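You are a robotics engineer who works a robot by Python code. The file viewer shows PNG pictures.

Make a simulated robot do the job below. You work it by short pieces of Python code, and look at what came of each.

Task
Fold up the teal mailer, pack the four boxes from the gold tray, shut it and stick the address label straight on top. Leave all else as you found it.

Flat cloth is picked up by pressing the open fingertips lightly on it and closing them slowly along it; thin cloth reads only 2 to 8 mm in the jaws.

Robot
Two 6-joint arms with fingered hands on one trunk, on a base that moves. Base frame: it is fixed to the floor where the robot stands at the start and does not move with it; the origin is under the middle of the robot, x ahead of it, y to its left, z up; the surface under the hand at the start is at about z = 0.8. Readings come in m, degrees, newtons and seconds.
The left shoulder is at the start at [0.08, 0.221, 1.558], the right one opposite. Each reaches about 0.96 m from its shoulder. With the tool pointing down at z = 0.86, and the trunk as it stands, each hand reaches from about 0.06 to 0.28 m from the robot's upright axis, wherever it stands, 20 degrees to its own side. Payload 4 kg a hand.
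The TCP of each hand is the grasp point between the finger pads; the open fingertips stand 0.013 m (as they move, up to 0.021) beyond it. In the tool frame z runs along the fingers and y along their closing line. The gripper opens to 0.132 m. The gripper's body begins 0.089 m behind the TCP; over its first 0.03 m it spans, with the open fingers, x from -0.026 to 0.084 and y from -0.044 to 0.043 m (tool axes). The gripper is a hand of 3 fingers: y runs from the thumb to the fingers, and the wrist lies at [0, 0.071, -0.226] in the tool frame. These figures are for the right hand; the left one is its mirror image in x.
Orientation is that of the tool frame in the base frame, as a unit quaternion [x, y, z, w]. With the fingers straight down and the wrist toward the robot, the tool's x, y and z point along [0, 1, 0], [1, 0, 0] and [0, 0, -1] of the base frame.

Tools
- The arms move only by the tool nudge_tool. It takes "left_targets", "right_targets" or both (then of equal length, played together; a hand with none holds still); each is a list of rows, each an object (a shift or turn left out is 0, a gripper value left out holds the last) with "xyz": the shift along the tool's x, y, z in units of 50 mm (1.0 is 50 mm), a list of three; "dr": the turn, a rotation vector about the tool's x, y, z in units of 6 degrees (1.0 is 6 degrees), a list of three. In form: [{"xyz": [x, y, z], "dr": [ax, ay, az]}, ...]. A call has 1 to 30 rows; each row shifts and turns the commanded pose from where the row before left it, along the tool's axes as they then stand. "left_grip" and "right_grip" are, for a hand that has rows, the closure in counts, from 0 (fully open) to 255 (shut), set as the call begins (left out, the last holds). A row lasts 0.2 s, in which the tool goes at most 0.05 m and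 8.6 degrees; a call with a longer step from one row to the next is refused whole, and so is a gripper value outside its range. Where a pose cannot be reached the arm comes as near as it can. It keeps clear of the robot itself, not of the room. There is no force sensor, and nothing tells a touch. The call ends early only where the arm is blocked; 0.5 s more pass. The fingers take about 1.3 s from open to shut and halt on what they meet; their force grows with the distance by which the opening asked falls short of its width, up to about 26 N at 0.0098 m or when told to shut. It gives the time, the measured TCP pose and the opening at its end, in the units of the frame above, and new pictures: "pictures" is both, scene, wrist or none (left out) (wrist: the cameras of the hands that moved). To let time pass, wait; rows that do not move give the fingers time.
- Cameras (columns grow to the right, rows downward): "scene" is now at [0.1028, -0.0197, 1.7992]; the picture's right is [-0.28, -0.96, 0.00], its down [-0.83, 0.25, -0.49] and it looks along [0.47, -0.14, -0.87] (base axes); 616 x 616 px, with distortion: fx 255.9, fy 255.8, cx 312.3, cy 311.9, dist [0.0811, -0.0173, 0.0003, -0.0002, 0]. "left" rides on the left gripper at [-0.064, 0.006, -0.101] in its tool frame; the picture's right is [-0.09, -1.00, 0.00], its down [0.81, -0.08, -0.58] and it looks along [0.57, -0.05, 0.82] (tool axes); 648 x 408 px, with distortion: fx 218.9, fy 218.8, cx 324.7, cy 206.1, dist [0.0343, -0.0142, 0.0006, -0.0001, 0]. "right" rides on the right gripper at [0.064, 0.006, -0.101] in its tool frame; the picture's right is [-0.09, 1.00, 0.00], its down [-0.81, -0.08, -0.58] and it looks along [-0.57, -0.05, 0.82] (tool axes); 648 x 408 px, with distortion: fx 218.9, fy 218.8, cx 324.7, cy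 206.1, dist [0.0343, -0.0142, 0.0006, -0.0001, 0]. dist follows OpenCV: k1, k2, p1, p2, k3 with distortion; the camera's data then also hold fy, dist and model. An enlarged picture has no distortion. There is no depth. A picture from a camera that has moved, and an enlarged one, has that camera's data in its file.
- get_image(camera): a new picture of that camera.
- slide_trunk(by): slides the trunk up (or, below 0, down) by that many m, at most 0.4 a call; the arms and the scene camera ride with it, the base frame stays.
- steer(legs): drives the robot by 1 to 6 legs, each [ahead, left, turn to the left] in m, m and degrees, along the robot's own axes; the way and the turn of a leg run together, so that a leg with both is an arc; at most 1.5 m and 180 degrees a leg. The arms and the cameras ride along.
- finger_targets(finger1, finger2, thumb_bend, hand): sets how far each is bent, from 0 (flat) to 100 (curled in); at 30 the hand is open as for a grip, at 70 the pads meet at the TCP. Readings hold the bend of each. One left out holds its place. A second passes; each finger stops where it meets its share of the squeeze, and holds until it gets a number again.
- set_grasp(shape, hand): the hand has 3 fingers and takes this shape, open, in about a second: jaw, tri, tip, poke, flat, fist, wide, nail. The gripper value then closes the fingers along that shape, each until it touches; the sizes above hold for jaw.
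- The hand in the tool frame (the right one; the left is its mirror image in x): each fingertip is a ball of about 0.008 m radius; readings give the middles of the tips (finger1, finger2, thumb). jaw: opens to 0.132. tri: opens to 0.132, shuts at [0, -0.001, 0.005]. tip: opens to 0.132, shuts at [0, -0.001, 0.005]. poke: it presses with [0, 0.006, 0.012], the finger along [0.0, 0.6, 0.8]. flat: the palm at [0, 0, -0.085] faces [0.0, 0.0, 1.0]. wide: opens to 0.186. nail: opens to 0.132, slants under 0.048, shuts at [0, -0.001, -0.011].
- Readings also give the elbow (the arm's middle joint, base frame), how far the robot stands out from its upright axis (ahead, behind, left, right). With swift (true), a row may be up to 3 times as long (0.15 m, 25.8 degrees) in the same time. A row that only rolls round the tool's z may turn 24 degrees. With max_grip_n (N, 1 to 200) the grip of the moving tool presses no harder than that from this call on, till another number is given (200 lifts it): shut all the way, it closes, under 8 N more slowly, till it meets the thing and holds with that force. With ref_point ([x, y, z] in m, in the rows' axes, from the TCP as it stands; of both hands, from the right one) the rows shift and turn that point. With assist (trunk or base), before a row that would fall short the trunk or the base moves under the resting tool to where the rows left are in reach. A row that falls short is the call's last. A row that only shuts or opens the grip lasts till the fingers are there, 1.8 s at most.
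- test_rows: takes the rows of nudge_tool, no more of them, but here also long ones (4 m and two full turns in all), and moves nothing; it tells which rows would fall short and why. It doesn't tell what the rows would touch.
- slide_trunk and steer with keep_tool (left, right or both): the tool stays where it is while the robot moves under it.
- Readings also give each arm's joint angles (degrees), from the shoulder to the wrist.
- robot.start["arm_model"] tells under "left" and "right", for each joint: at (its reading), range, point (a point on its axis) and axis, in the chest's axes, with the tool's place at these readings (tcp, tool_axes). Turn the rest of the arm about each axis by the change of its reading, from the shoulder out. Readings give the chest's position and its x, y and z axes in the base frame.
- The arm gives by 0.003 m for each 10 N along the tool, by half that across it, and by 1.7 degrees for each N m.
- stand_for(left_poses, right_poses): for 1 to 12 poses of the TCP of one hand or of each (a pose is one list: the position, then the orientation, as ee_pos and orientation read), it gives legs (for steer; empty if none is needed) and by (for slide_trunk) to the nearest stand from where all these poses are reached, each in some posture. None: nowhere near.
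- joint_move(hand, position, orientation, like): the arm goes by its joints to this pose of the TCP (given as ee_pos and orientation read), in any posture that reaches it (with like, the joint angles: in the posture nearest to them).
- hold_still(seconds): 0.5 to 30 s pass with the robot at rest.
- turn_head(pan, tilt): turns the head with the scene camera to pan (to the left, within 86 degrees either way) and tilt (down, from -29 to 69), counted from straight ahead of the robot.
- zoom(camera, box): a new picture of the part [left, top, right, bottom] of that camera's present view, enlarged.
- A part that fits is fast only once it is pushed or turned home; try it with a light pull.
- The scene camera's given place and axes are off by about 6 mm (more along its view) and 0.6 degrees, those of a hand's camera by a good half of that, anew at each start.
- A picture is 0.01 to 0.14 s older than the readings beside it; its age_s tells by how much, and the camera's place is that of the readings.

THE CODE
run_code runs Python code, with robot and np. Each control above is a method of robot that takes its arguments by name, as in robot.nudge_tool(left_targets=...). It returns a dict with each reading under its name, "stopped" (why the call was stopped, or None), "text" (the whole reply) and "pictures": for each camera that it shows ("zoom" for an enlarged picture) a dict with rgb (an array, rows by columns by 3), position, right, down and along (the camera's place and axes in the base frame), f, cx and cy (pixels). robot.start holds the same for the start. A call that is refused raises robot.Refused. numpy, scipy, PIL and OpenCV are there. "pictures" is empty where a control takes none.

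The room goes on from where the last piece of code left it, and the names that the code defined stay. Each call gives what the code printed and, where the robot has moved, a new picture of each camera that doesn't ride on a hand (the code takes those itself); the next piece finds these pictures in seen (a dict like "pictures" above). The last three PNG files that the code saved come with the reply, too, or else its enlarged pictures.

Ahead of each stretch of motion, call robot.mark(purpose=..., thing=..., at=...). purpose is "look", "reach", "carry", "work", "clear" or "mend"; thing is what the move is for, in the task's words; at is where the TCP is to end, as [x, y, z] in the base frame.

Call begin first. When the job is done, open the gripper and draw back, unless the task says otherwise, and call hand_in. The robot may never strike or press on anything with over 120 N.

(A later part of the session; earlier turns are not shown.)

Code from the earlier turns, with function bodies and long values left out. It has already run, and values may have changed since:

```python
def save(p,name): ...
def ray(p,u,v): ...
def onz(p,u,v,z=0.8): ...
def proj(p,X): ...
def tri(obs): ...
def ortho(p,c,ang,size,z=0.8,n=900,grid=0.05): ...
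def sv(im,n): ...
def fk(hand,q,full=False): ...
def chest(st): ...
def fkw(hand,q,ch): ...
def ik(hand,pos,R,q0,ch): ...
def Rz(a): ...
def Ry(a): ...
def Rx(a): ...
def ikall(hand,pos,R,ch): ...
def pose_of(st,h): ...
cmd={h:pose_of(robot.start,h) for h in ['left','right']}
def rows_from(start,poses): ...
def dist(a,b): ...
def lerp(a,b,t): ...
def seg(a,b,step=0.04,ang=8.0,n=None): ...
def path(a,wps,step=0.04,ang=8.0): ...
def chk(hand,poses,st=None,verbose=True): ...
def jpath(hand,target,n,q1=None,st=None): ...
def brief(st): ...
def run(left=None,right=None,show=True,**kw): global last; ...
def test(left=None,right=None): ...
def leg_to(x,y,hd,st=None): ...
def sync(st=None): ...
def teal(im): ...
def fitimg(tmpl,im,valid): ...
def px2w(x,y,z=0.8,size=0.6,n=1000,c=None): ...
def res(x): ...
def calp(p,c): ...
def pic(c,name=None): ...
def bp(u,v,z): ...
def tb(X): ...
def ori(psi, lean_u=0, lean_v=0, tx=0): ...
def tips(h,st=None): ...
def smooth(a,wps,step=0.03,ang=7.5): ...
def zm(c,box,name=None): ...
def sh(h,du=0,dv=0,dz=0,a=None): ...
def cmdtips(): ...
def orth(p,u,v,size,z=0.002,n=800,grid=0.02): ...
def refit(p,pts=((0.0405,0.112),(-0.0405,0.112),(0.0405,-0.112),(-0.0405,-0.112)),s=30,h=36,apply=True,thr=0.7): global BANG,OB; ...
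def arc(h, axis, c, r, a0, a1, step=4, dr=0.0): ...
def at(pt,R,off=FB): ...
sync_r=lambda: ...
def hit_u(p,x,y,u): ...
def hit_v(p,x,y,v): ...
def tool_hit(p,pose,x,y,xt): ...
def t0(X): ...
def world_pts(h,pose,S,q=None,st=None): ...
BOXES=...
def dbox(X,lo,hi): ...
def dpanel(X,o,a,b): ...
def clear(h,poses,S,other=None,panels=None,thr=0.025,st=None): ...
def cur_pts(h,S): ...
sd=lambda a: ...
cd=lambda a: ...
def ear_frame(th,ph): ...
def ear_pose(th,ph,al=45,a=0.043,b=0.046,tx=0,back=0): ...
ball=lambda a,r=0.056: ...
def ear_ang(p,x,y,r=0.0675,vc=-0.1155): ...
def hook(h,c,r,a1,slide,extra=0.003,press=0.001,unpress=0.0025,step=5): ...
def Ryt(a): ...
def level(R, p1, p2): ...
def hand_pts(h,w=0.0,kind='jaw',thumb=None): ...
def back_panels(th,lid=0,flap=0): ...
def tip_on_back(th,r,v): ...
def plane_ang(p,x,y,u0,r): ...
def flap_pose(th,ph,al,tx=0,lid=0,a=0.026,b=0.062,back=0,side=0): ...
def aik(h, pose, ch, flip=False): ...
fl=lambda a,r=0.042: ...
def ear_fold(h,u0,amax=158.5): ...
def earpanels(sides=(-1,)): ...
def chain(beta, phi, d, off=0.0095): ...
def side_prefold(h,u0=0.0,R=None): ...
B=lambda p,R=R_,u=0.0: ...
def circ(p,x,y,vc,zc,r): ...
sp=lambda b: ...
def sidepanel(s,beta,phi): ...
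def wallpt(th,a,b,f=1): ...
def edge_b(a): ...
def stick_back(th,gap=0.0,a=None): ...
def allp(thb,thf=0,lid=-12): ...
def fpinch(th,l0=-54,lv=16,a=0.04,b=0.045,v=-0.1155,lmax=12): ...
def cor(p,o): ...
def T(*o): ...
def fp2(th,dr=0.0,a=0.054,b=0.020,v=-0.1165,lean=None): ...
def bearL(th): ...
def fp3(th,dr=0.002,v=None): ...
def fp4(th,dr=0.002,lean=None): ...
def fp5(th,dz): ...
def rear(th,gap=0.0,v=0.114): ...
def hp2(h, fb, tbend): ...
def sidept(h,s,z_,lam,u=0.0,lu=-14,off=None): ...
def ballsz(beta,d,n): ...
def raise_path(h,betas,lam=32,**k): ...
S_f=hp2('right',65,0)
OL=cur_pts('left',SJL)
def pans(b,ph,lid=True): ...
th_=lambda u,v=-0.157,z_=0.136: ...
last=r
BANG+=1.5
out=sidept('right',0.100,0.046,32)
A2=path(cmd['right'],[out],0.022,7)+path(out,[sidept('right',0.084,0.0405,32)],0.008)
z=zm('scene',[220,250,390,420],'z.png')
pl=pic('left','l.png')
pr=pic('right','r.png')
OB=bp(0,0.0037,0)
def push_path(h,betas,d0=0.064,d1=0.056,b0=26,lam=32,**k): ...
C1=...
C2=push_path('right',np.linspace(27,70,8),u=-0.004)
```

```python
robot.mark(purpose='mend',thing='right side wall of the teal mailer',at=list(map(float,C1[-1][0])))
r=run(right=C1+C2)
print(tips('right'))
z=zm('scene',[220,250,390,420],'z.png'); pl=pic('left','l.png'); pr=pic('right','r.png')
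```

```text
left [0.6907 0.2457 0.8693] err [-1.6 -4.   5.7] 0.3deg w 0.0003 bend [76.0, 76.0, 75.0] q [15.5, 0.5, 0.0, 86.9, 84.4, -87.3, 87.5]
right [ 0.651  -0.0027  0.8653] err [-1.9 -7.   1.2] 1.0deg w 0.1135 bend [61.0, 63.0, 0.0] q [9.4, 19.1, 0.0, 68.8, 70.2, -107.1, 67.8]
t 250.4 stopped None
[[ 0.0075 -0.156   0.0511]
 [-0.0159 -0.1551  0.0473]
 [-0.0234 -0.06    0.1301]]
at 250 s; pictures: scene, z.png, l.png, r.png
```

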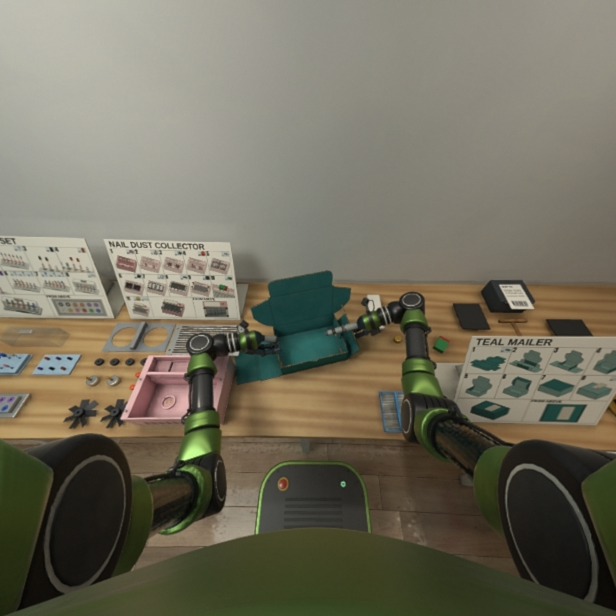

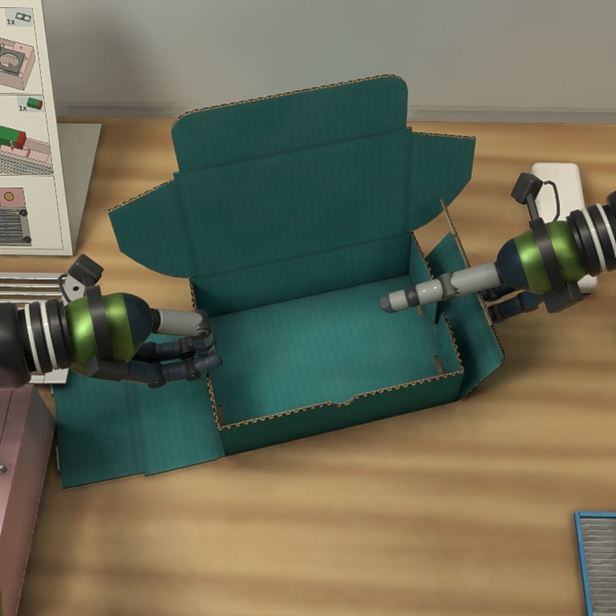

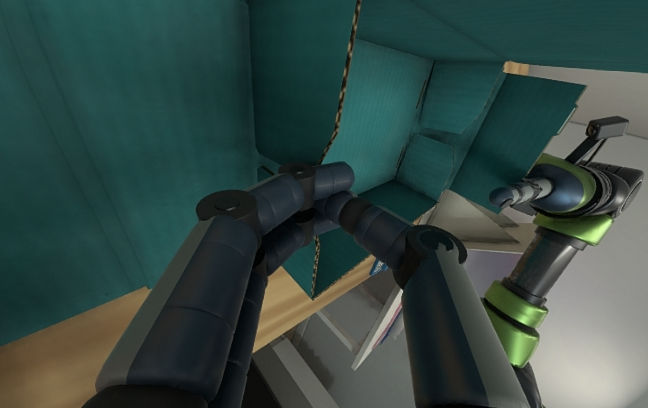

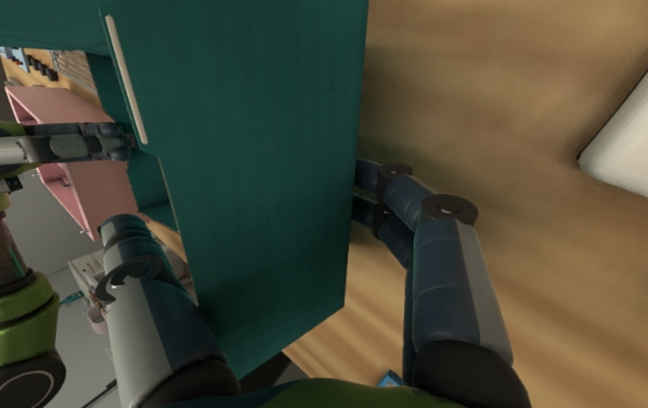

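```python
print('tip rear',T((z,442,200),(pl,587,87)),'tip front',T((z,497,336),(pl,503,213)),'spine front',T((z,504,355),(pr,344,305)),T((pl,449,188),(pr,344,305)))
P,R=pose_of(last,'right'); X=S_f[18:28,:3]@R.T+P; print(np.array([tb(x) for x in X]).round(4))
z1=zm('scene',[320,300,380,360],'z1.png'); z2=zm('left',[440,60,640,260],'z2.png'); z3=zm('right',[60,100,380,408],'z3.png')
```

```text
tip rear (array([ 0.071 , -0.1381,  0.1385]), 0.0007) tip front (array([-0.0734, -0.1433,  0.137 ]), 0.0076) spine front (array([-0.0713, -0.1613,  0.0714]), 0.0012) (array([-0.0706, -0.1627,  0.0712]), 0.001)
[[-0.023  -0.0593  0.13  ]
 [-0.0241 -0.0735  0.1348]
 [-0.0253 -0.0876  0.1397]
 [-0.0265 -0.1017  0.1445]
 [-0.0277 -0.1159  0.1494]
 [-0.0277 -0.1159  0.1494]
 [-0.0281 -0.1297  0.1509]
 [-0.0285 -0.1435  0.1524]
 [-0.0289 -0.1573  0.1539]
 [-0.0293 -0.1711  0.1554]]
at 250 s; pictures: z1.png, z2.png, z3.png
```

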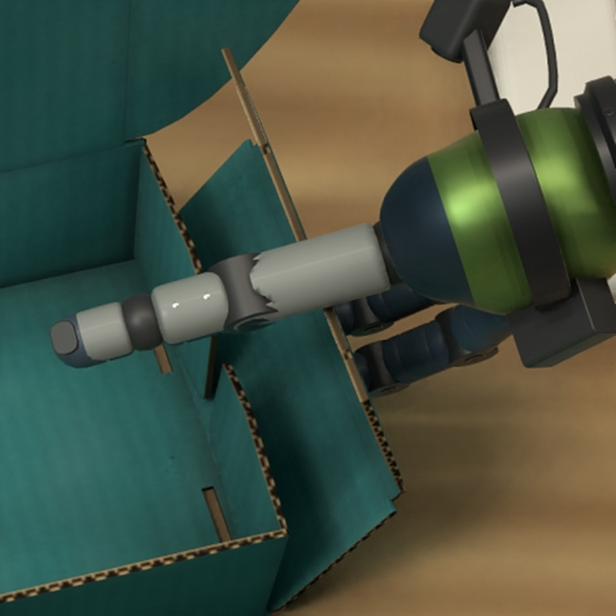

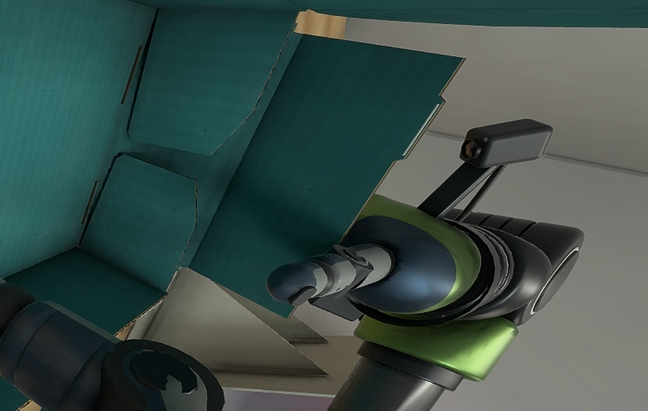

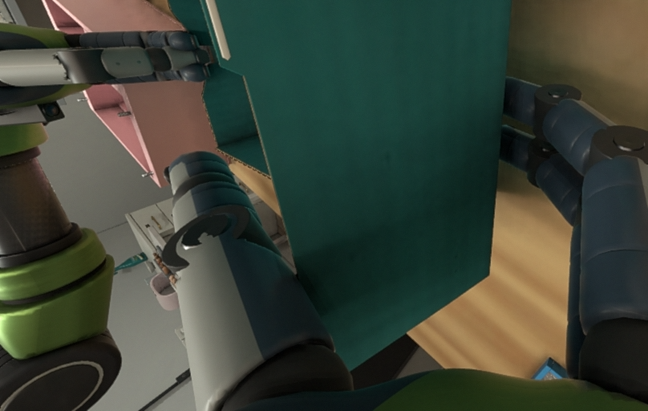

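```python
D1=[sidept('right',s,z_,lam,u=-0.004,lu=lu) for s,z_,lam,lu in ((0.037,0.050,32,-14),(0.044,0.050,32,-12),(0.049,0.050,32,-9),(0.052,0.050,32,-6))]
robot.mark(purpose='mend',thing='right side wall of the teal mailer',at=list(map(float,D1[-1][0])))
r=run(right=D1)
print(tips('right'))
z=zm('scene',[220,250,390,420],'z.png'); pl=pic('left','l.png'); pr=pic('right','r.png')
```

```text
left [0.6915 0.2476 0.8699] err [-0.8 -2.1  6.3] 0.4deg w 0.0003 bend [76.0, 76.0, 75.0] q [15.5, 0.5, 0.0, 86.9, 84.4, -87.3, 87.5]
right [ 0.6511 -0.0204  0.8626] err [-0.6 -1.6  1. ] 0.5deg w 0.1047 bend [68.0, 62.0, 2.0] q [10.6, 25.1, 0.0, 59.2, 68.8, -109.9, 70.8]
t 251.9 stopped None
[[ 0.0079 -0.1662  0.0541]
 [-0.0158 -0.1713  0.0448]
 [-0.013  -0.0791  0.1328]]
at 252 s; pictures: scene, z.png, l.png, r.png
```

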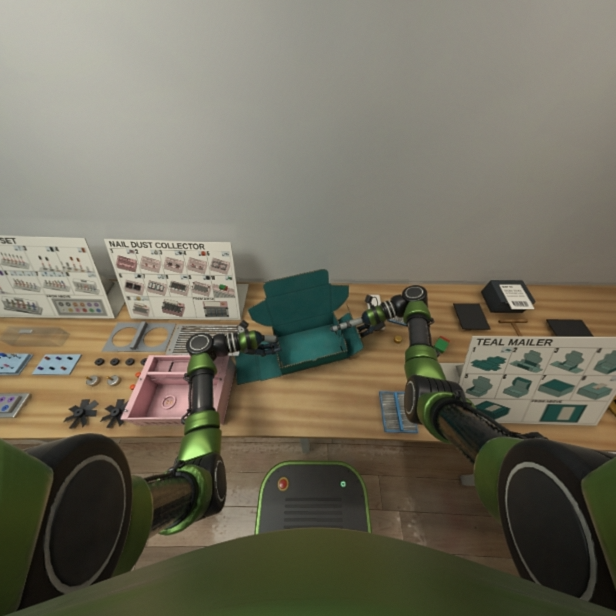

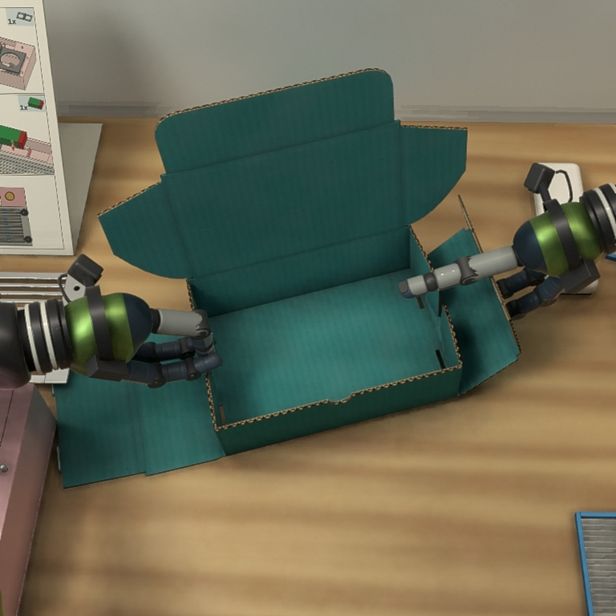

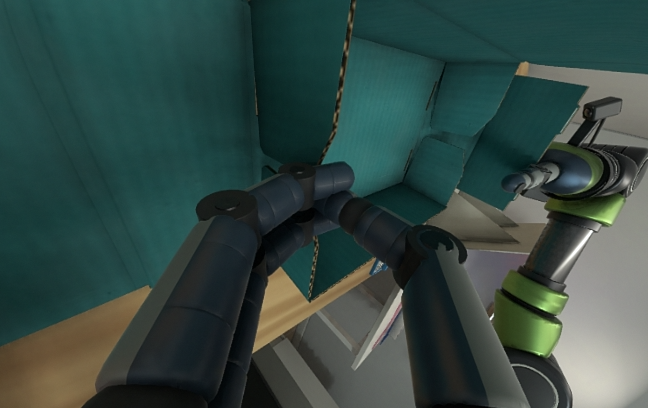

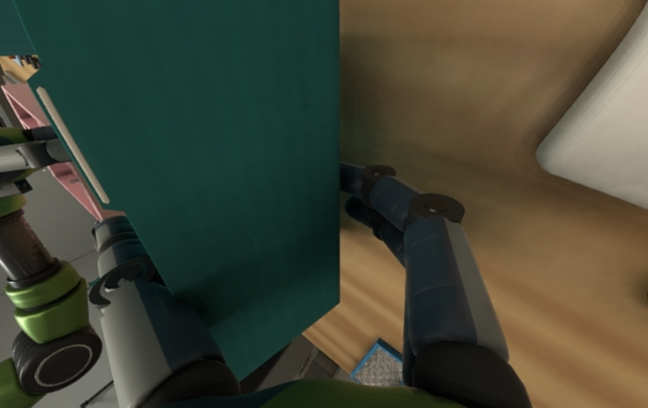

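```python
r=robot.finger_targets(finger1=45,finger2=45,hand='right'); last=r
print(r['right_fingertips'],r['right_bend']); print(tips('right')); print(tips('left'))
z=zm('scene',[220,250,390,420],'z.png'); pl=pic('left','l.png'); pr=pic('right','r.png')
```

```text
[[0.0123, 0.05, 0.0035], [-0.0122, 0.0489, 0.005], [0.0007, -0.1043, -0.0148]] [45.0, 45.0, 5.0]
[[ 0.0097 -0.1989  0.0337]
 [-0.0146 -0.1974  0.0306]
 [-0.0127 -0.0785  0.13  ]]
[[ 0.0129  0.1092  0.0737]
 [-0.0105  0.1079  0.0727]
 [ 0.0007  0.1123  0.0689]]
at 253 s; pictures: scene, z.png, l.png, r.png
```

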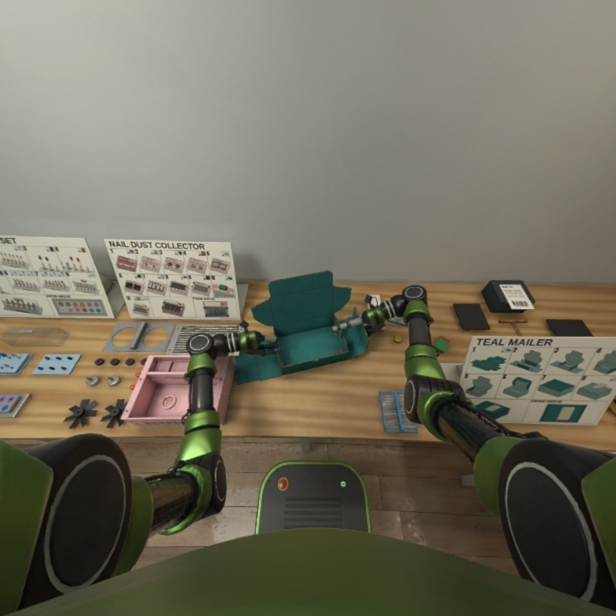

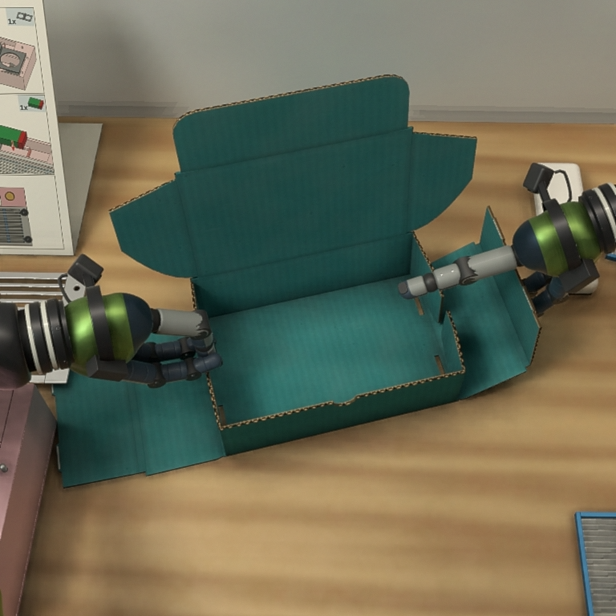

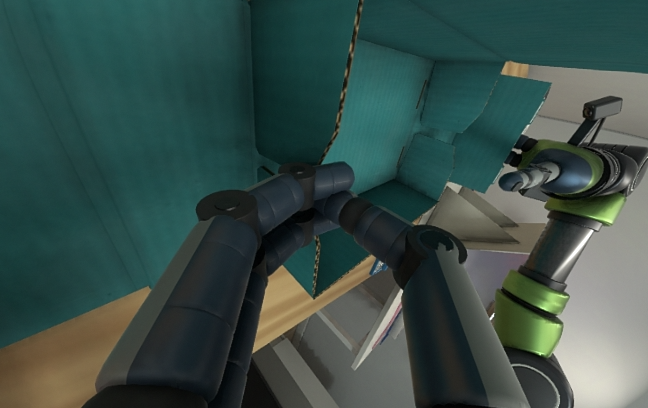

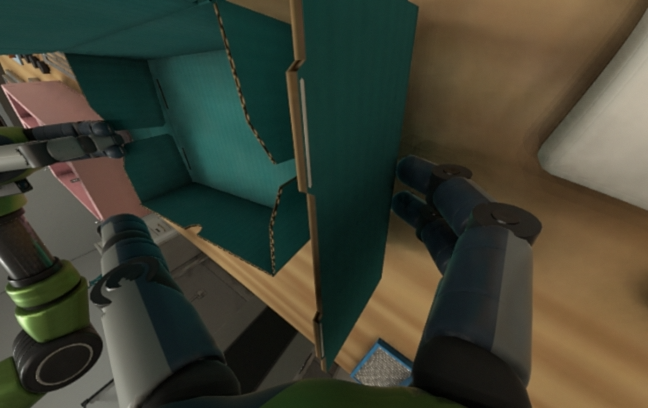

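```python
print('slots',tb(onz(z,438,364,0.802)),tb(onz(z,221,414,0.802)))
print('front top R',plane_ang(z,464,371,-0.0765,0.0725)[0],'L',plane_ang(z,220,427,-0.0765,0.0725)[0],'back top R',plane_ang(z,414,233,0.0765,0.0725)[0])
print('tip rear',T((z,488,206),(pl,551,84)),'tip front',T((z,540,332),(pl,485,193)),T((pr,326,371),(pl,485,193)))
print('spine front',T((z,531,363),(pr,381,277)),T((pl,449,182),(pr,381,277)),'spine rear',hit_u(pr,418,6,0.071).round(4))
z1=zm('scene',[325,300,385,370],'z1.png')
```

```text
slots [-0.0329 -0.1128  0.002 ] [-0.0331  0.1105  0.002 ]
front top R (array([-0.0781, -0.117 ,  0.0735]), 91.3) L (array([-0.0776,  0.112 ,  0.0735]), 90.9) back top R (array([ 0.082 , -0.1169,  0.0733]), 85.6)
tip rear (array([ 0.0709, -0.1877,  0.1105]), 0.0005) tip front (array([-0.0706, -0.1883,  0.1089]), 0.0026) (array([-0.0693, -0.1912,  0.1102]), 0.0001)
spine front (array([-0.0711, -0.1926,  0.0397]), 0.0008) (array([-0.0688, -0.1946,  0.0536]), 0.0085) spine rear [ 0.071  -0.1986  0.0624]
at 253 s; pictures: z1.png
```

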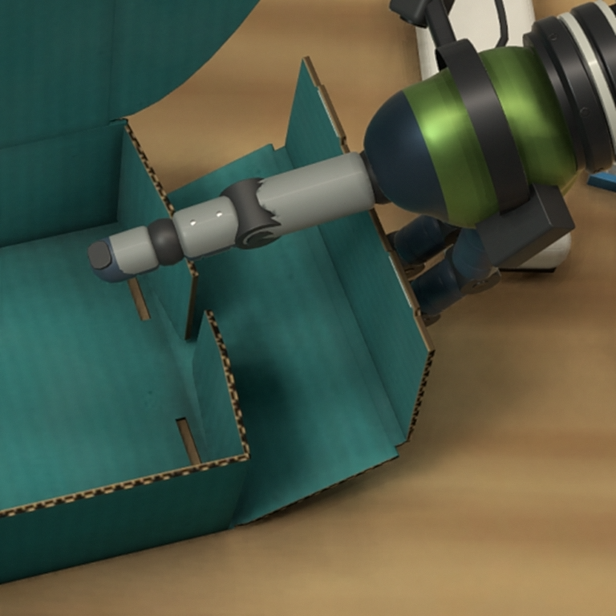

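```python
F45=np.array([0,0.0495,0.0045]); F70=np.array([0,0.008,0.005])
OFR=np.array([0.0005,0.002,-0.001])
def sp(s,z_,lam,off,lu=-5,u=-0.001): return sidept('right',s,z_,lam,u=u,lu=lu,off=off)
E1=[sp(0.079,0.026,33,F45),sp(0.073,0.022,34,F45),sp(*ballsz(27,0.0695,0.0105),35,F45),sp(*ballsz(33,0.069,0.010),36,F45),sp(*ballsz(39,0.0685,0.0095),36,F45)]
S45=hp2('right',45,0)
bs=[26,26,27,33,39]
clear('right',E1,S45,other=OL); clear('right',E1,S45[18:],panels=lambda i:pans(bs[i],67))
for fb,b in ((45,39),(53,50),(61,61),(70,72)):
    clear('right',E1[-1:],hp2('right',fb,0)[18:],panels=pans(b,67))
print(tb(E1[-1][0]+E1[-1][1]@F70))
```

```text
right n 5 worst 0.0000 min [   9.   26.   53.   69. -109.   69.] max [  10.   27.   57.   72. -109.   72.] end [   9.   26.   57.   72. -109.   72.]
  clear (m,row,sphere): {'bench': (0.0116, 1, 9)} max joint step [0. 1. 2. 1. 1. 2.]
right n 5 worst 0.0000 min [   9.   26.   53.   69. -109.   69.] max [  10.   27.   57.   72. -109.   72.] end [   9.   26.   57.   72. -109.   72.]
  clear (m,row,sphere): {'inner-1': (0.0147, 2, 11), 'flapR': (0.0239, 4, 15)} max joint step [0. 1. 2. 1. 1. 2.]
right n 1 worst 0.0000 min [   9.   26.   57.   72. -109.   72.] max [   9.   26.   57.   72. -109.   72.] end [   9.   26.   57.   72. -109.   72.]
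  clear (m,row,sphere): {'inner-1': (0.0199, 0, 8), 'flapR': (0.0239, 0, 15)} max joint step 
right n 1 worst 0.0000 min [   9.   26.   57.   72. -109.   72.] max [   9.   26.   57.   72. -109.   72.] end [   9.   26.   57.   72. -109.   72.]
  clear (m,row,sphere): {'inner-1': (0.014, 0, 6), 'flapR': (0.0239, 0, 15)} max joint step 
right n 1 worst 0.0000 min [   9.   26.   57.   72. -109.   72.] max [   9.   26.   57.   72. -109.   72.] end [   9.   26.   57.   72. -109.   72.]
  clear (m,row,sphere): {'inner-1': (0.0107, 0, 3), 'flapR': (0.0239, 0, 15)} max joint step 
right n 1 worst 0.0000 min [   9.   26.   57.   72. -109.   72.] max [   9.   26.   57.   72. -109.   72.] end [   9.   26.   57.   72. -109.   72.]
  clear (m,row,sphere): {'inner-1': (0.0105, 0, 1), 'flapR': (0.0239, 0, 15)} max joint step 
[-0.0028 -0.1408  0.0596]
at 253 s; pictures: none, as the robot has not moved
```

```python
robot.mark(purpose='work',thing='right side wall of the teal mailer',at=list(map(float,E1[-1][0])))
r=run(right=E1,show=False)
r=robot.finger_targets(finger1=70,finger2=70,hand='right'); last=r; brief(r)
print(r['right_fingertips'],r['right_bend']); print(tips('right'))
z=zm('scene',[220,250,390,420],'z.png'); pl=pic('left','l.png'); pr=pic('right','r.png')
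```

```text
left [0.6915 0.2473 0.8698] err [-0.8 -2.4  6.2] 0.4deg w 0.0003 bend [76.0, 76.0, 75.0] q [15.5, 0.5, 0.0, 87.0, 84.4, -87.3, 87.5]
right [ 0.6544 -0.003   0.8684] err [-1.2 -3.1  0.1] 0.3deg w 0.1194 bend [58.0, 67.0, 4.0] q [9.5, 25.4, 0.0, 57.8, 72.5, -109.9, 72.2]
t 256.4 stopped None
[[0.0118, 0.0266, 0.0051], [-0.012, 0.0121, 0.0058], [-0.0006, -0.1051, -0.0162]] [58.0, 67.0, 4.0]
[[ 0.0091 -0.159   0.0497]
 [-0.0153 -0.147   0.0556]
 [-0.0118 -0.0651  0.143 ]]
at 256 s; pictures: scene, z.png, l.png, r.png
```

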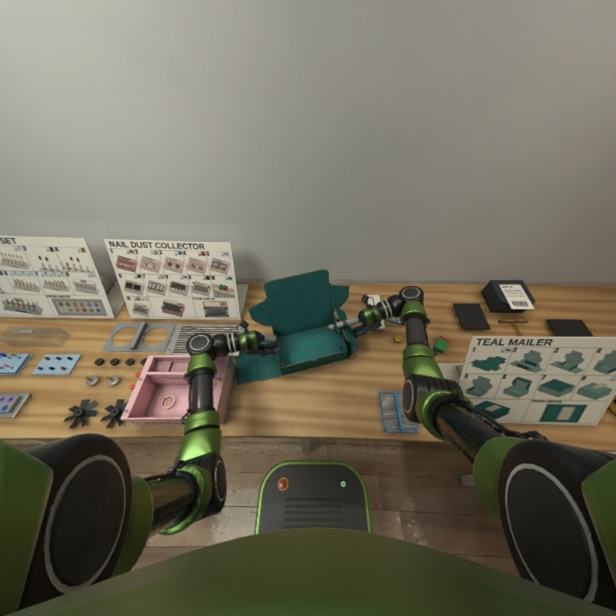

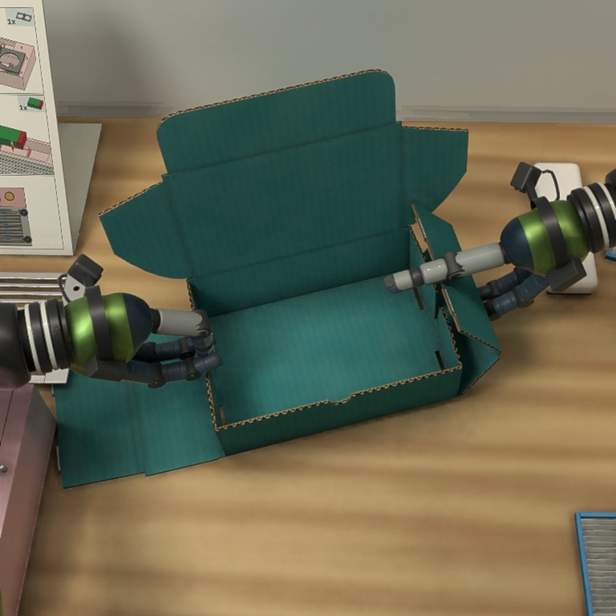

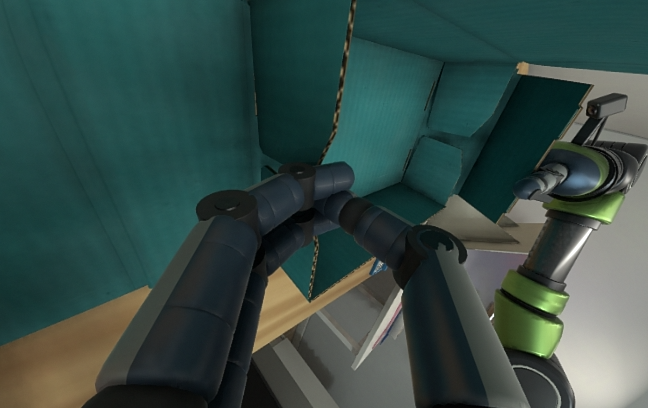

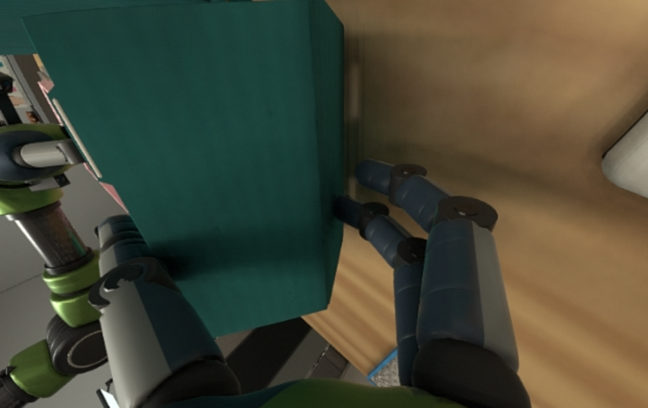

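```python
g=robot.get_image(camera='right'); print({k:v for k,v in g.items() if k not in('pictures','text')})
z=zm('scene',[220,250,390,420],'z.png'); pl=pic('left','l.png'); pr=pic('right','r.png')
```

```text
{'stopped': None, 'taken': ''}
at 256 s; pictures: z.png, l.png, r.png
```

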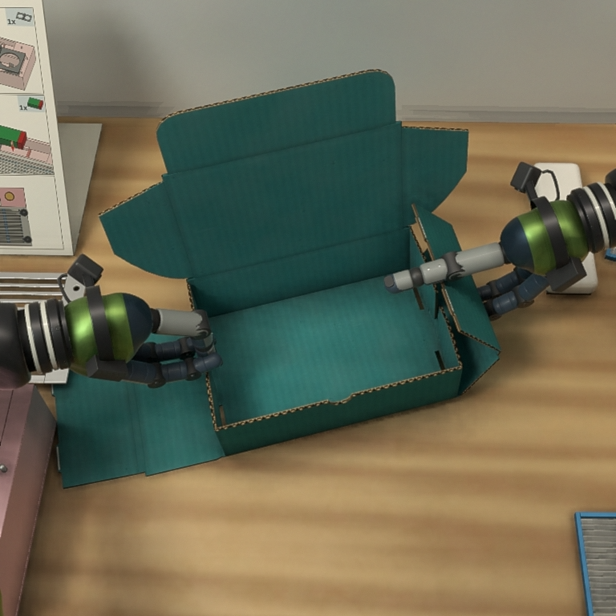

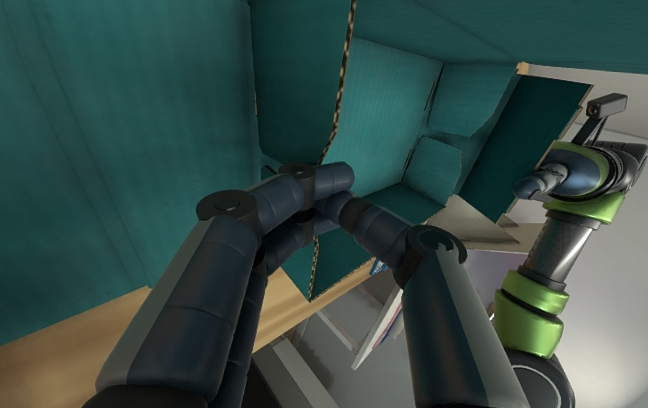

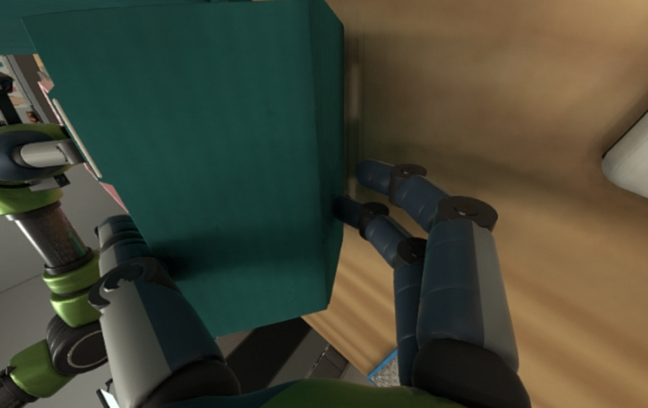

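```python
print('tip rear',T((z,414,206),(pl,591,85)),T((pr,22,17),(pl,591,85)),'tip front',T((z,455,333),(pl,496,222)))
print('spine front',T((z,498,352),(pr,325,309)),T((pl,455,194),(pr,325,309)))
print('front top R',T((z,460,366),(pl,446,208)),'back top R',T((z,410,226),(pl,518,64)))
P,R=pose_of(last,'right'); X=S_f[18:28,:3]@R.T+P; print(np.array([tb(x) for x in X]).round(4)[[0,2,4,7,9]])
z1=zm('scene',[320,300,380,370],'z1.png'); z2=zm('left',[440,60,640,260],'z2.png'); z3=zm('right',[60,150,380,408],'z3.png')
```

```text
tip rear (array([ 0.0703, -0.1089,  0.1394]), 0.0006) (array([ 0.0714, -0.1109,  0.1407]), 0.001) tip front (array([-0.068 , -0.1051,  0.1382]), 0.0018)
spine front (array([-0.0735, -0.1528,  0.0856]), 0.0022) (array([-0.0745, -0.1544,  0.0835]), 0.002)
front top R (array([-0.0788, -0.1116,  0.087 ]), 0.0005) back top R (array([ 0.0813, -0.1124,  0.0853]), 0.0018)
[[-0.011  -0.0651  0.1411]
 [-0.0115 -0.0941  0.1487]
 [-0.012  -0.1231  0.1562]
 [-0.0119 -0.1509  0.157 ]
 [-0.0119 -0.1787  0.1578]]
at 256 s; pictures: z1.png, z2.png, z3.png
```

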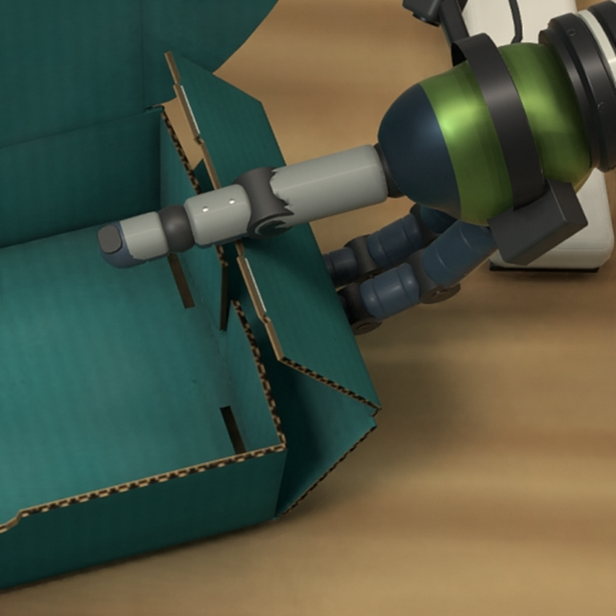

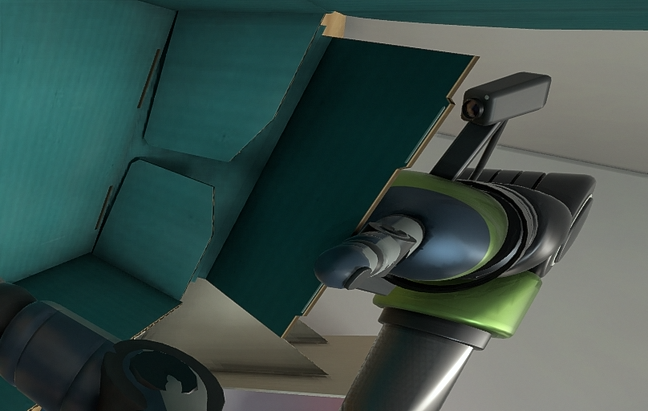

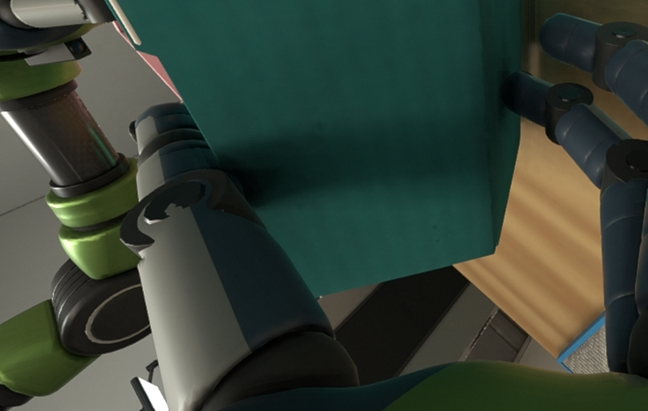

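```python
F57=np.array([0,0.029,0.005]); S57=hp2('right',57,0); ch=chest(last)
for lam in (40,45,48,52):
    for b,d in ((60,0.052),(75,0.05),(90,0.047)):
        p=sp(*ballsz(b,d,0.0095),lam,F57); q,s=aik('right',p,ch); print(lam,b,q.round(),round(s,3),end=' | ')
        X=world_pts('right',p,S57,q); B=np.c_[(X[:,:3]-OB)@Rz(BANG),X[:,3]]; Y=np.c_[t0(X[:,:3]),X[:,3]]
        print('inner',dpanel(B[18:36],*pans(b,71)['inner-1']).min().round(4),'easel',dpanel(Y,[-0.2,-0.417,0],[0.157,0,0.262],[0,-0.42,0]).min().round(3),'white',dbox(Y,*BOXES['white']).min().round(3))
```

```text
40 60 [   9.   28.   51.   75. -109.   69.] 0.04 | inner 0.01 easel 0.077 white 0.046
40 75 [   8.   26.   54.   76. -109.   71.] 0.047 | inner 0.0212 easel 0.085 white 0.059
40 90 [   7.   25.   56.   76. -108.   72.] 0.052 | inner 0.0351 easel 0.094 white 0.069
45 60 [  10.   31.   43.   78. -111.   65.] 0.025 | inner 0.0139 easel 0.069 white 0.042
45 75 [   9.   29.   47.   79. -111.   68.] 0.032 | inner 0.0255 easel 0.077 white 0.054
45 90 [   8.   28.   49.   80. -110.   69.] 0.037 | inner 0.0417 easel 0.086 white 0.065
48 60 [  11.   33.   36.   79. -112.   62.] 0.016 | inner 0.0155 easel 0.064 white 0.039
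48 75 [  10.   31.   41.   80. -112.   65.] 0.023 | inner 0.0291 easel 0.073 white 0.052
48 90 [   9.   30.   44.   81. -111.   67.] 0.028 | inner 0.0462 easel 0.081 white 0.063
52 60 [  12.   39.   23.   79. -114.   55.] 0.003 | inner 0.0193 easel 0.059 white 0.036
52 75 [  11.   35.   32.   82. -113.   61.] 0.011 | inner 0.034 easel 0.068 white 0.049
52 90 [   9.   33.   36.   83. -113.   63.] 0.016 | inner 0.0525 easel 0.076 white 0.06
at 256 s; pictures: none, as the robot has not moved
```

```python
r=robot.finger_targets(finger1=56,finger2=56,hand='right'); last=r
print(r['right_fingertips'],r['right_bend']); print(tips('right'))
z=zm('scene',[220,250,390,420],'z.png'); pl=pic('left','l.png'); pr=pic('right','r.png')
```

```text
[[0.0108, 0.032, 0.006], [-0.0113, 0.0311, 0.0069], [-0.0005, -0.1044, -0.0146]] [55.0, 55.0, 16.0]
[[ 0.0081 -0.1609  0.0448]
 [-0.0139 -0.1597  0.0427]
 [-0.0117 -0.063   0.1406]]
at 258 s; pictures: scene, z.png, l.png, r.png
```

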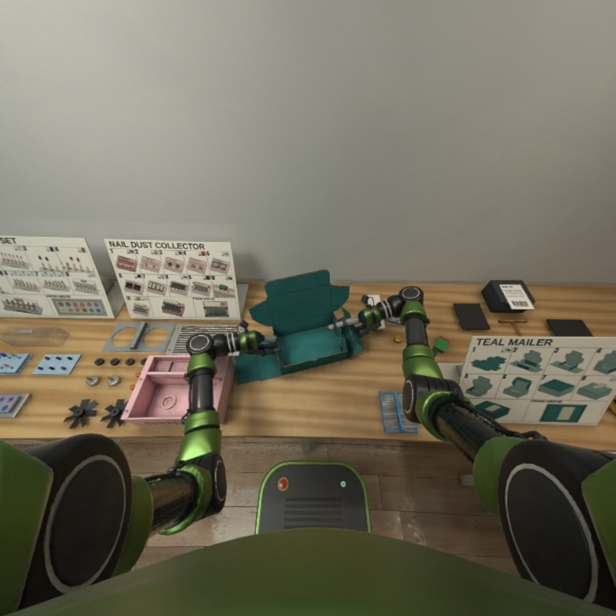

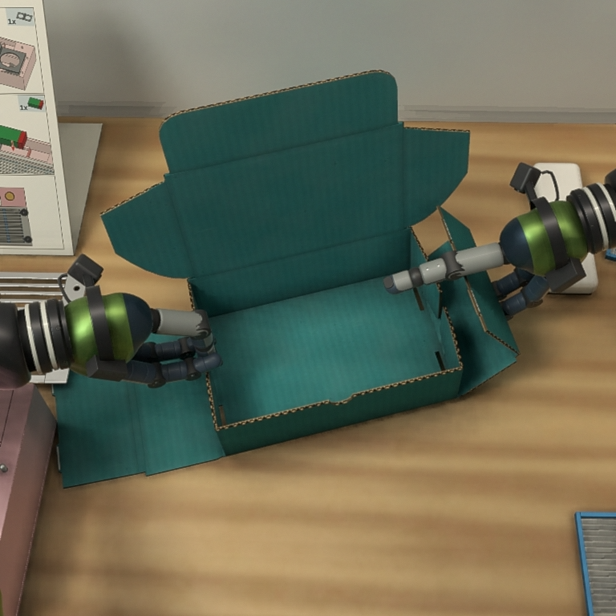

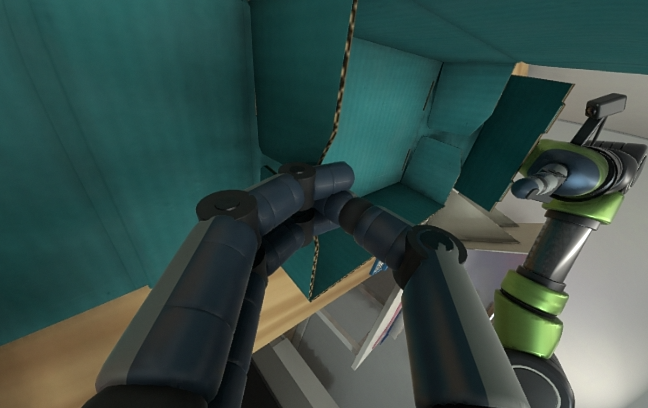

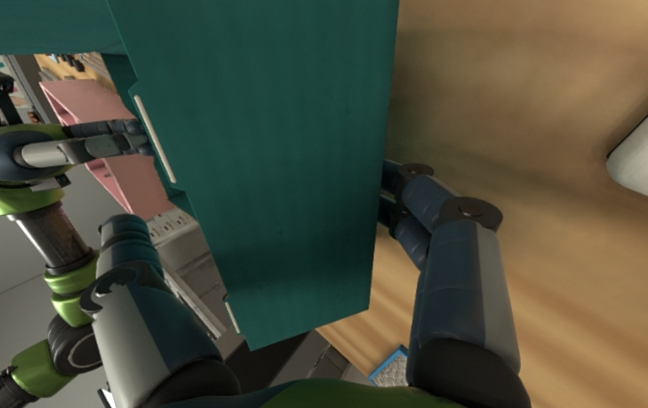

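```python
print('front top R',T((z,461,368),(pl,445,206)),'spine front',T((z,517,353),(pr,368,310)))
F56=np.array([0,0.0315,0.006])
print(tb(cmd['right'][0]+cmd['right'][1]@F56))
E2=[sp(0.042,0.039,37,F56),sp(0.0415,0.034,38,F56)]+[sp(*ballsz(b,d,0.0095),lam,F56) for b,d,lam in ((51,0.0505,39),(56,0.0497,40),(62,0.0487,41.5),(68,0.0477,43),(74,0.0467,44.5),(80,0.0457,46),(85,0.045,47))]
robot.mark(purpose='work',thing='right side wall of the teal mailer',at=list(map(float,E2[-1][0])))
r=run(right=E2); print(tips('right'))
z=zm('scene',[220,250,390,420],'z.png'); pl=pic('left','l.png'); pr=pic('right','r.png')
```

```text
front top R (array([-0.0785, -0.1129,  0.084 ]), 0.0006) spine front (array([-0.0721, -0.1738,  0.0715]), 0.002)
[-0.0016 -0.1592  0.0451]
left [0.6915 0.2472 0.8701] err [-0.8 -2.5  6.5] 0.2deg w 0.0003 bend [76.0, 76.0, 75.0] q [15.5, 0.5, 0.0, 87.0, 84.4, -87.3, 87.5]
right [0.6587 0.0207 0.8718] err [-0.6 -4.7  0.8] 0.4deg w 0.1065 bend [57.0, 58.0, 7.0] q [9.2, 28.6, 0.0, 46.8, 80.5, -111.5, 68.0]
t 260.4 stopped None
[[ 0.0106 -0.1337  0.0485]
 [-0.0124 -0.1335  0.0467]
 [-0.0101 -0.0569  0.1406]]
at 261 s; pictures: scene, z.png, l.png, r.png
```

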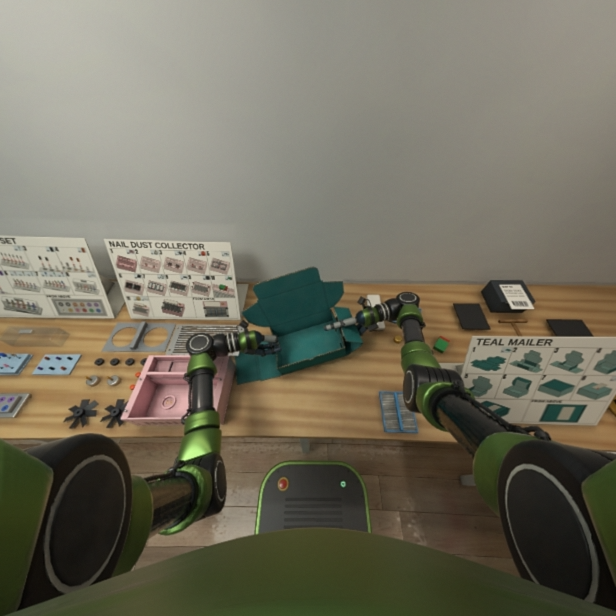

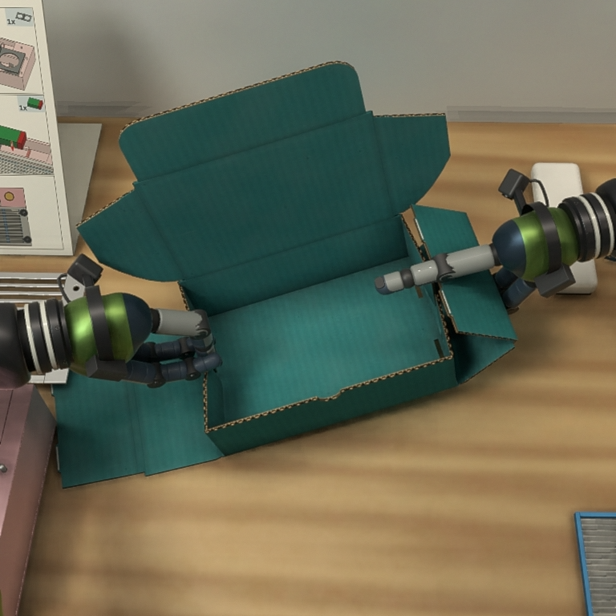

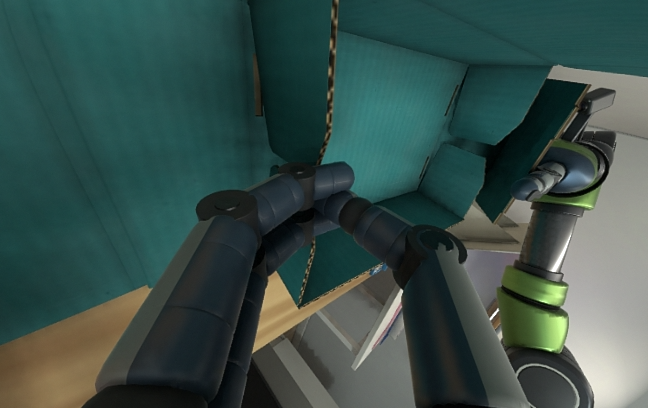

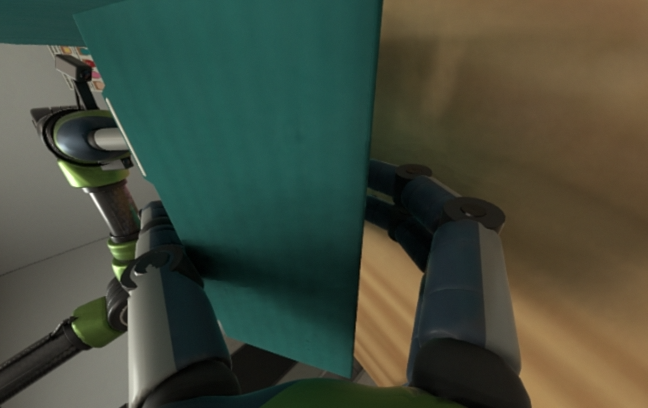

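```python
print('front top R',T((z,452,357),(pl,463,220)),'back top R',T((z,402,213),(pl,553,66)),'front top L',T((z,207,431),(pl,300,306)))
print('spine front',T((z,516,340),(pr,353,376)),T((z,516,340),(pl,475,207)))
print('tip rear',T((z,413,205),(pl,589,85)),T((pr,75,14),(pl,589,85)),'tip front',T((z,454,331),(pl,494,224)))
print('base corner BR',T((z,407,256),(pl,468,65)))
P,R=pose_of(last,'right'); X=S_f[18:28,:3]@R.T+P; print(np.array([tb(x) for x in X]).round(4)[[0,2,4,7,9]])
print(tips('left'))
z1=zm('scene',[320,300,380,370],'z1.png'); z2=zm('left',[440,60,640,260],'z2.png'); z3=zm('left',[220,0,400,320],'z3.png')
```

```text
front top R (array([-0.0793, -0.1015,  0.1113]), 0.0002) back top R (array([ 0.0814, -0.1027,  0.1116]), 0.0015) front top L (array([-0.0786,  0.1234,  0.0734]), 0.0001)
spine front (array([-0.0726, -0.1683,  0.1012]), 0.0021) (array([-0.08  , -0.1611,  0.1121]), 0.0026)
tip rear (array([ 0.0708, -0.1086,  0.1391]), 0.0002) (array([ 0.0709, -0.1115,  0.1394]), 0.0003) tip front (array([-0.0686, -0.1039,  0.139 ]), 0.0003)
base corner BR (array([ 0.075 , -0.1099,  0.0436]), 0.0002)
[[-0.0107 -0.056   0.1573]
 [-0.0107 -0.086   0.1593]
 [-0.0106 -0.1159  0.1614]
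 [-0.0101 -0.1433  0.157 ]
 [-0.0096 -0.1708  0.1526]]
[[ 0.0129  0.1089  0.0741]
 [-0.0105  0.1076  0.0731]
 [ 0.0008  0.112   0.0693]]
at 261 s; pictures: z1.png, z2.png, z3.png
```

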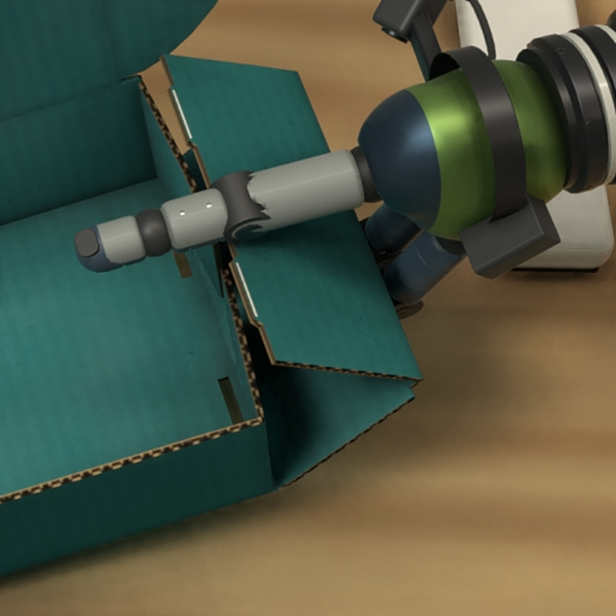

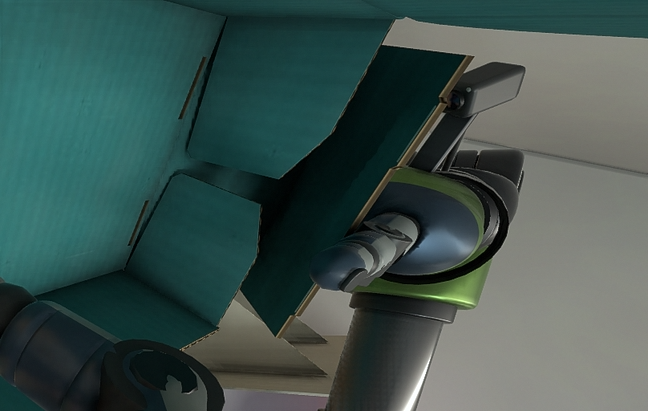

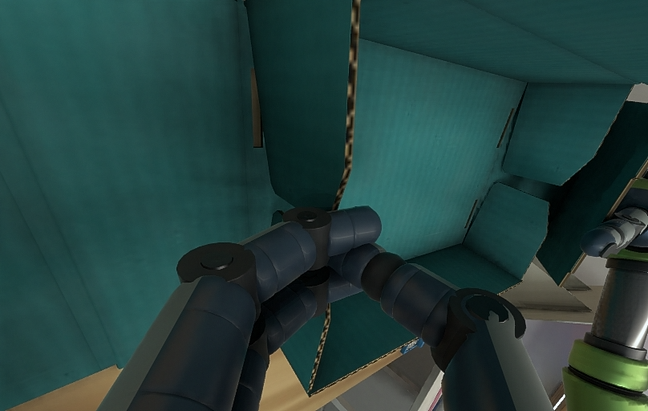

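```python
print(last['right_fingertips'])
E3=[sp(s,z_,lam,F56) for s,z_,lam in ((0.022,0.045,46),(0.032,0.043,45),(0.042,0.041,44),(0.051,0.038,42),(0.058,0.035,41),(0.063,0.032,40))]
robot.mark(purpose='mend',thing='right side wall of the teal mailer',at=list(map(float,E3[-1][0])))
r=run(right=E3); print(tips('right'),last['right_fingertips'])
z=zm('scene',[220,250,390,420],'z.png'); pl=pic('left','l.png'); pr=pic('right','r.png')
```

```text
[[0.0116, 0.0296, 0.0041], [-0.0115, 0.0293, 0.0042], [-0.0008, -0.0912, -0.0038]]
left [0.6917 0.2473 0.8694] err [-0.6 -2.4  5.8] 0.3deg w 0.0003 bend [76.0, 76.0, 75.0] q [15.5, 0.5, 0.0, 86.9, 84.4, -87.3, 87.4]
right [ 0.6526 -0.0237  0.8558] err [-1.1 -3.   0.1] 0.8deg w 0.1224 bend [56.0, 56.0, 7.0] q [12.4, 30.9, 0.0, 44.1, 72.9, -111.9, 64.6]
t 262.5 stopped None
[[ 0.0098 -0.1814  0.0332]
 [-0.0133 -0.1789  0.0301]
 [-0.0106 -0.0924  0.1338]] [[0.0114, 0.0307, 0.0048], [-0.0119, 0.0295, 0.0074], [0.0, -0.1033, -0.0145]]
at 263 s; pictures: scene, z.png, l.png, r.png
```

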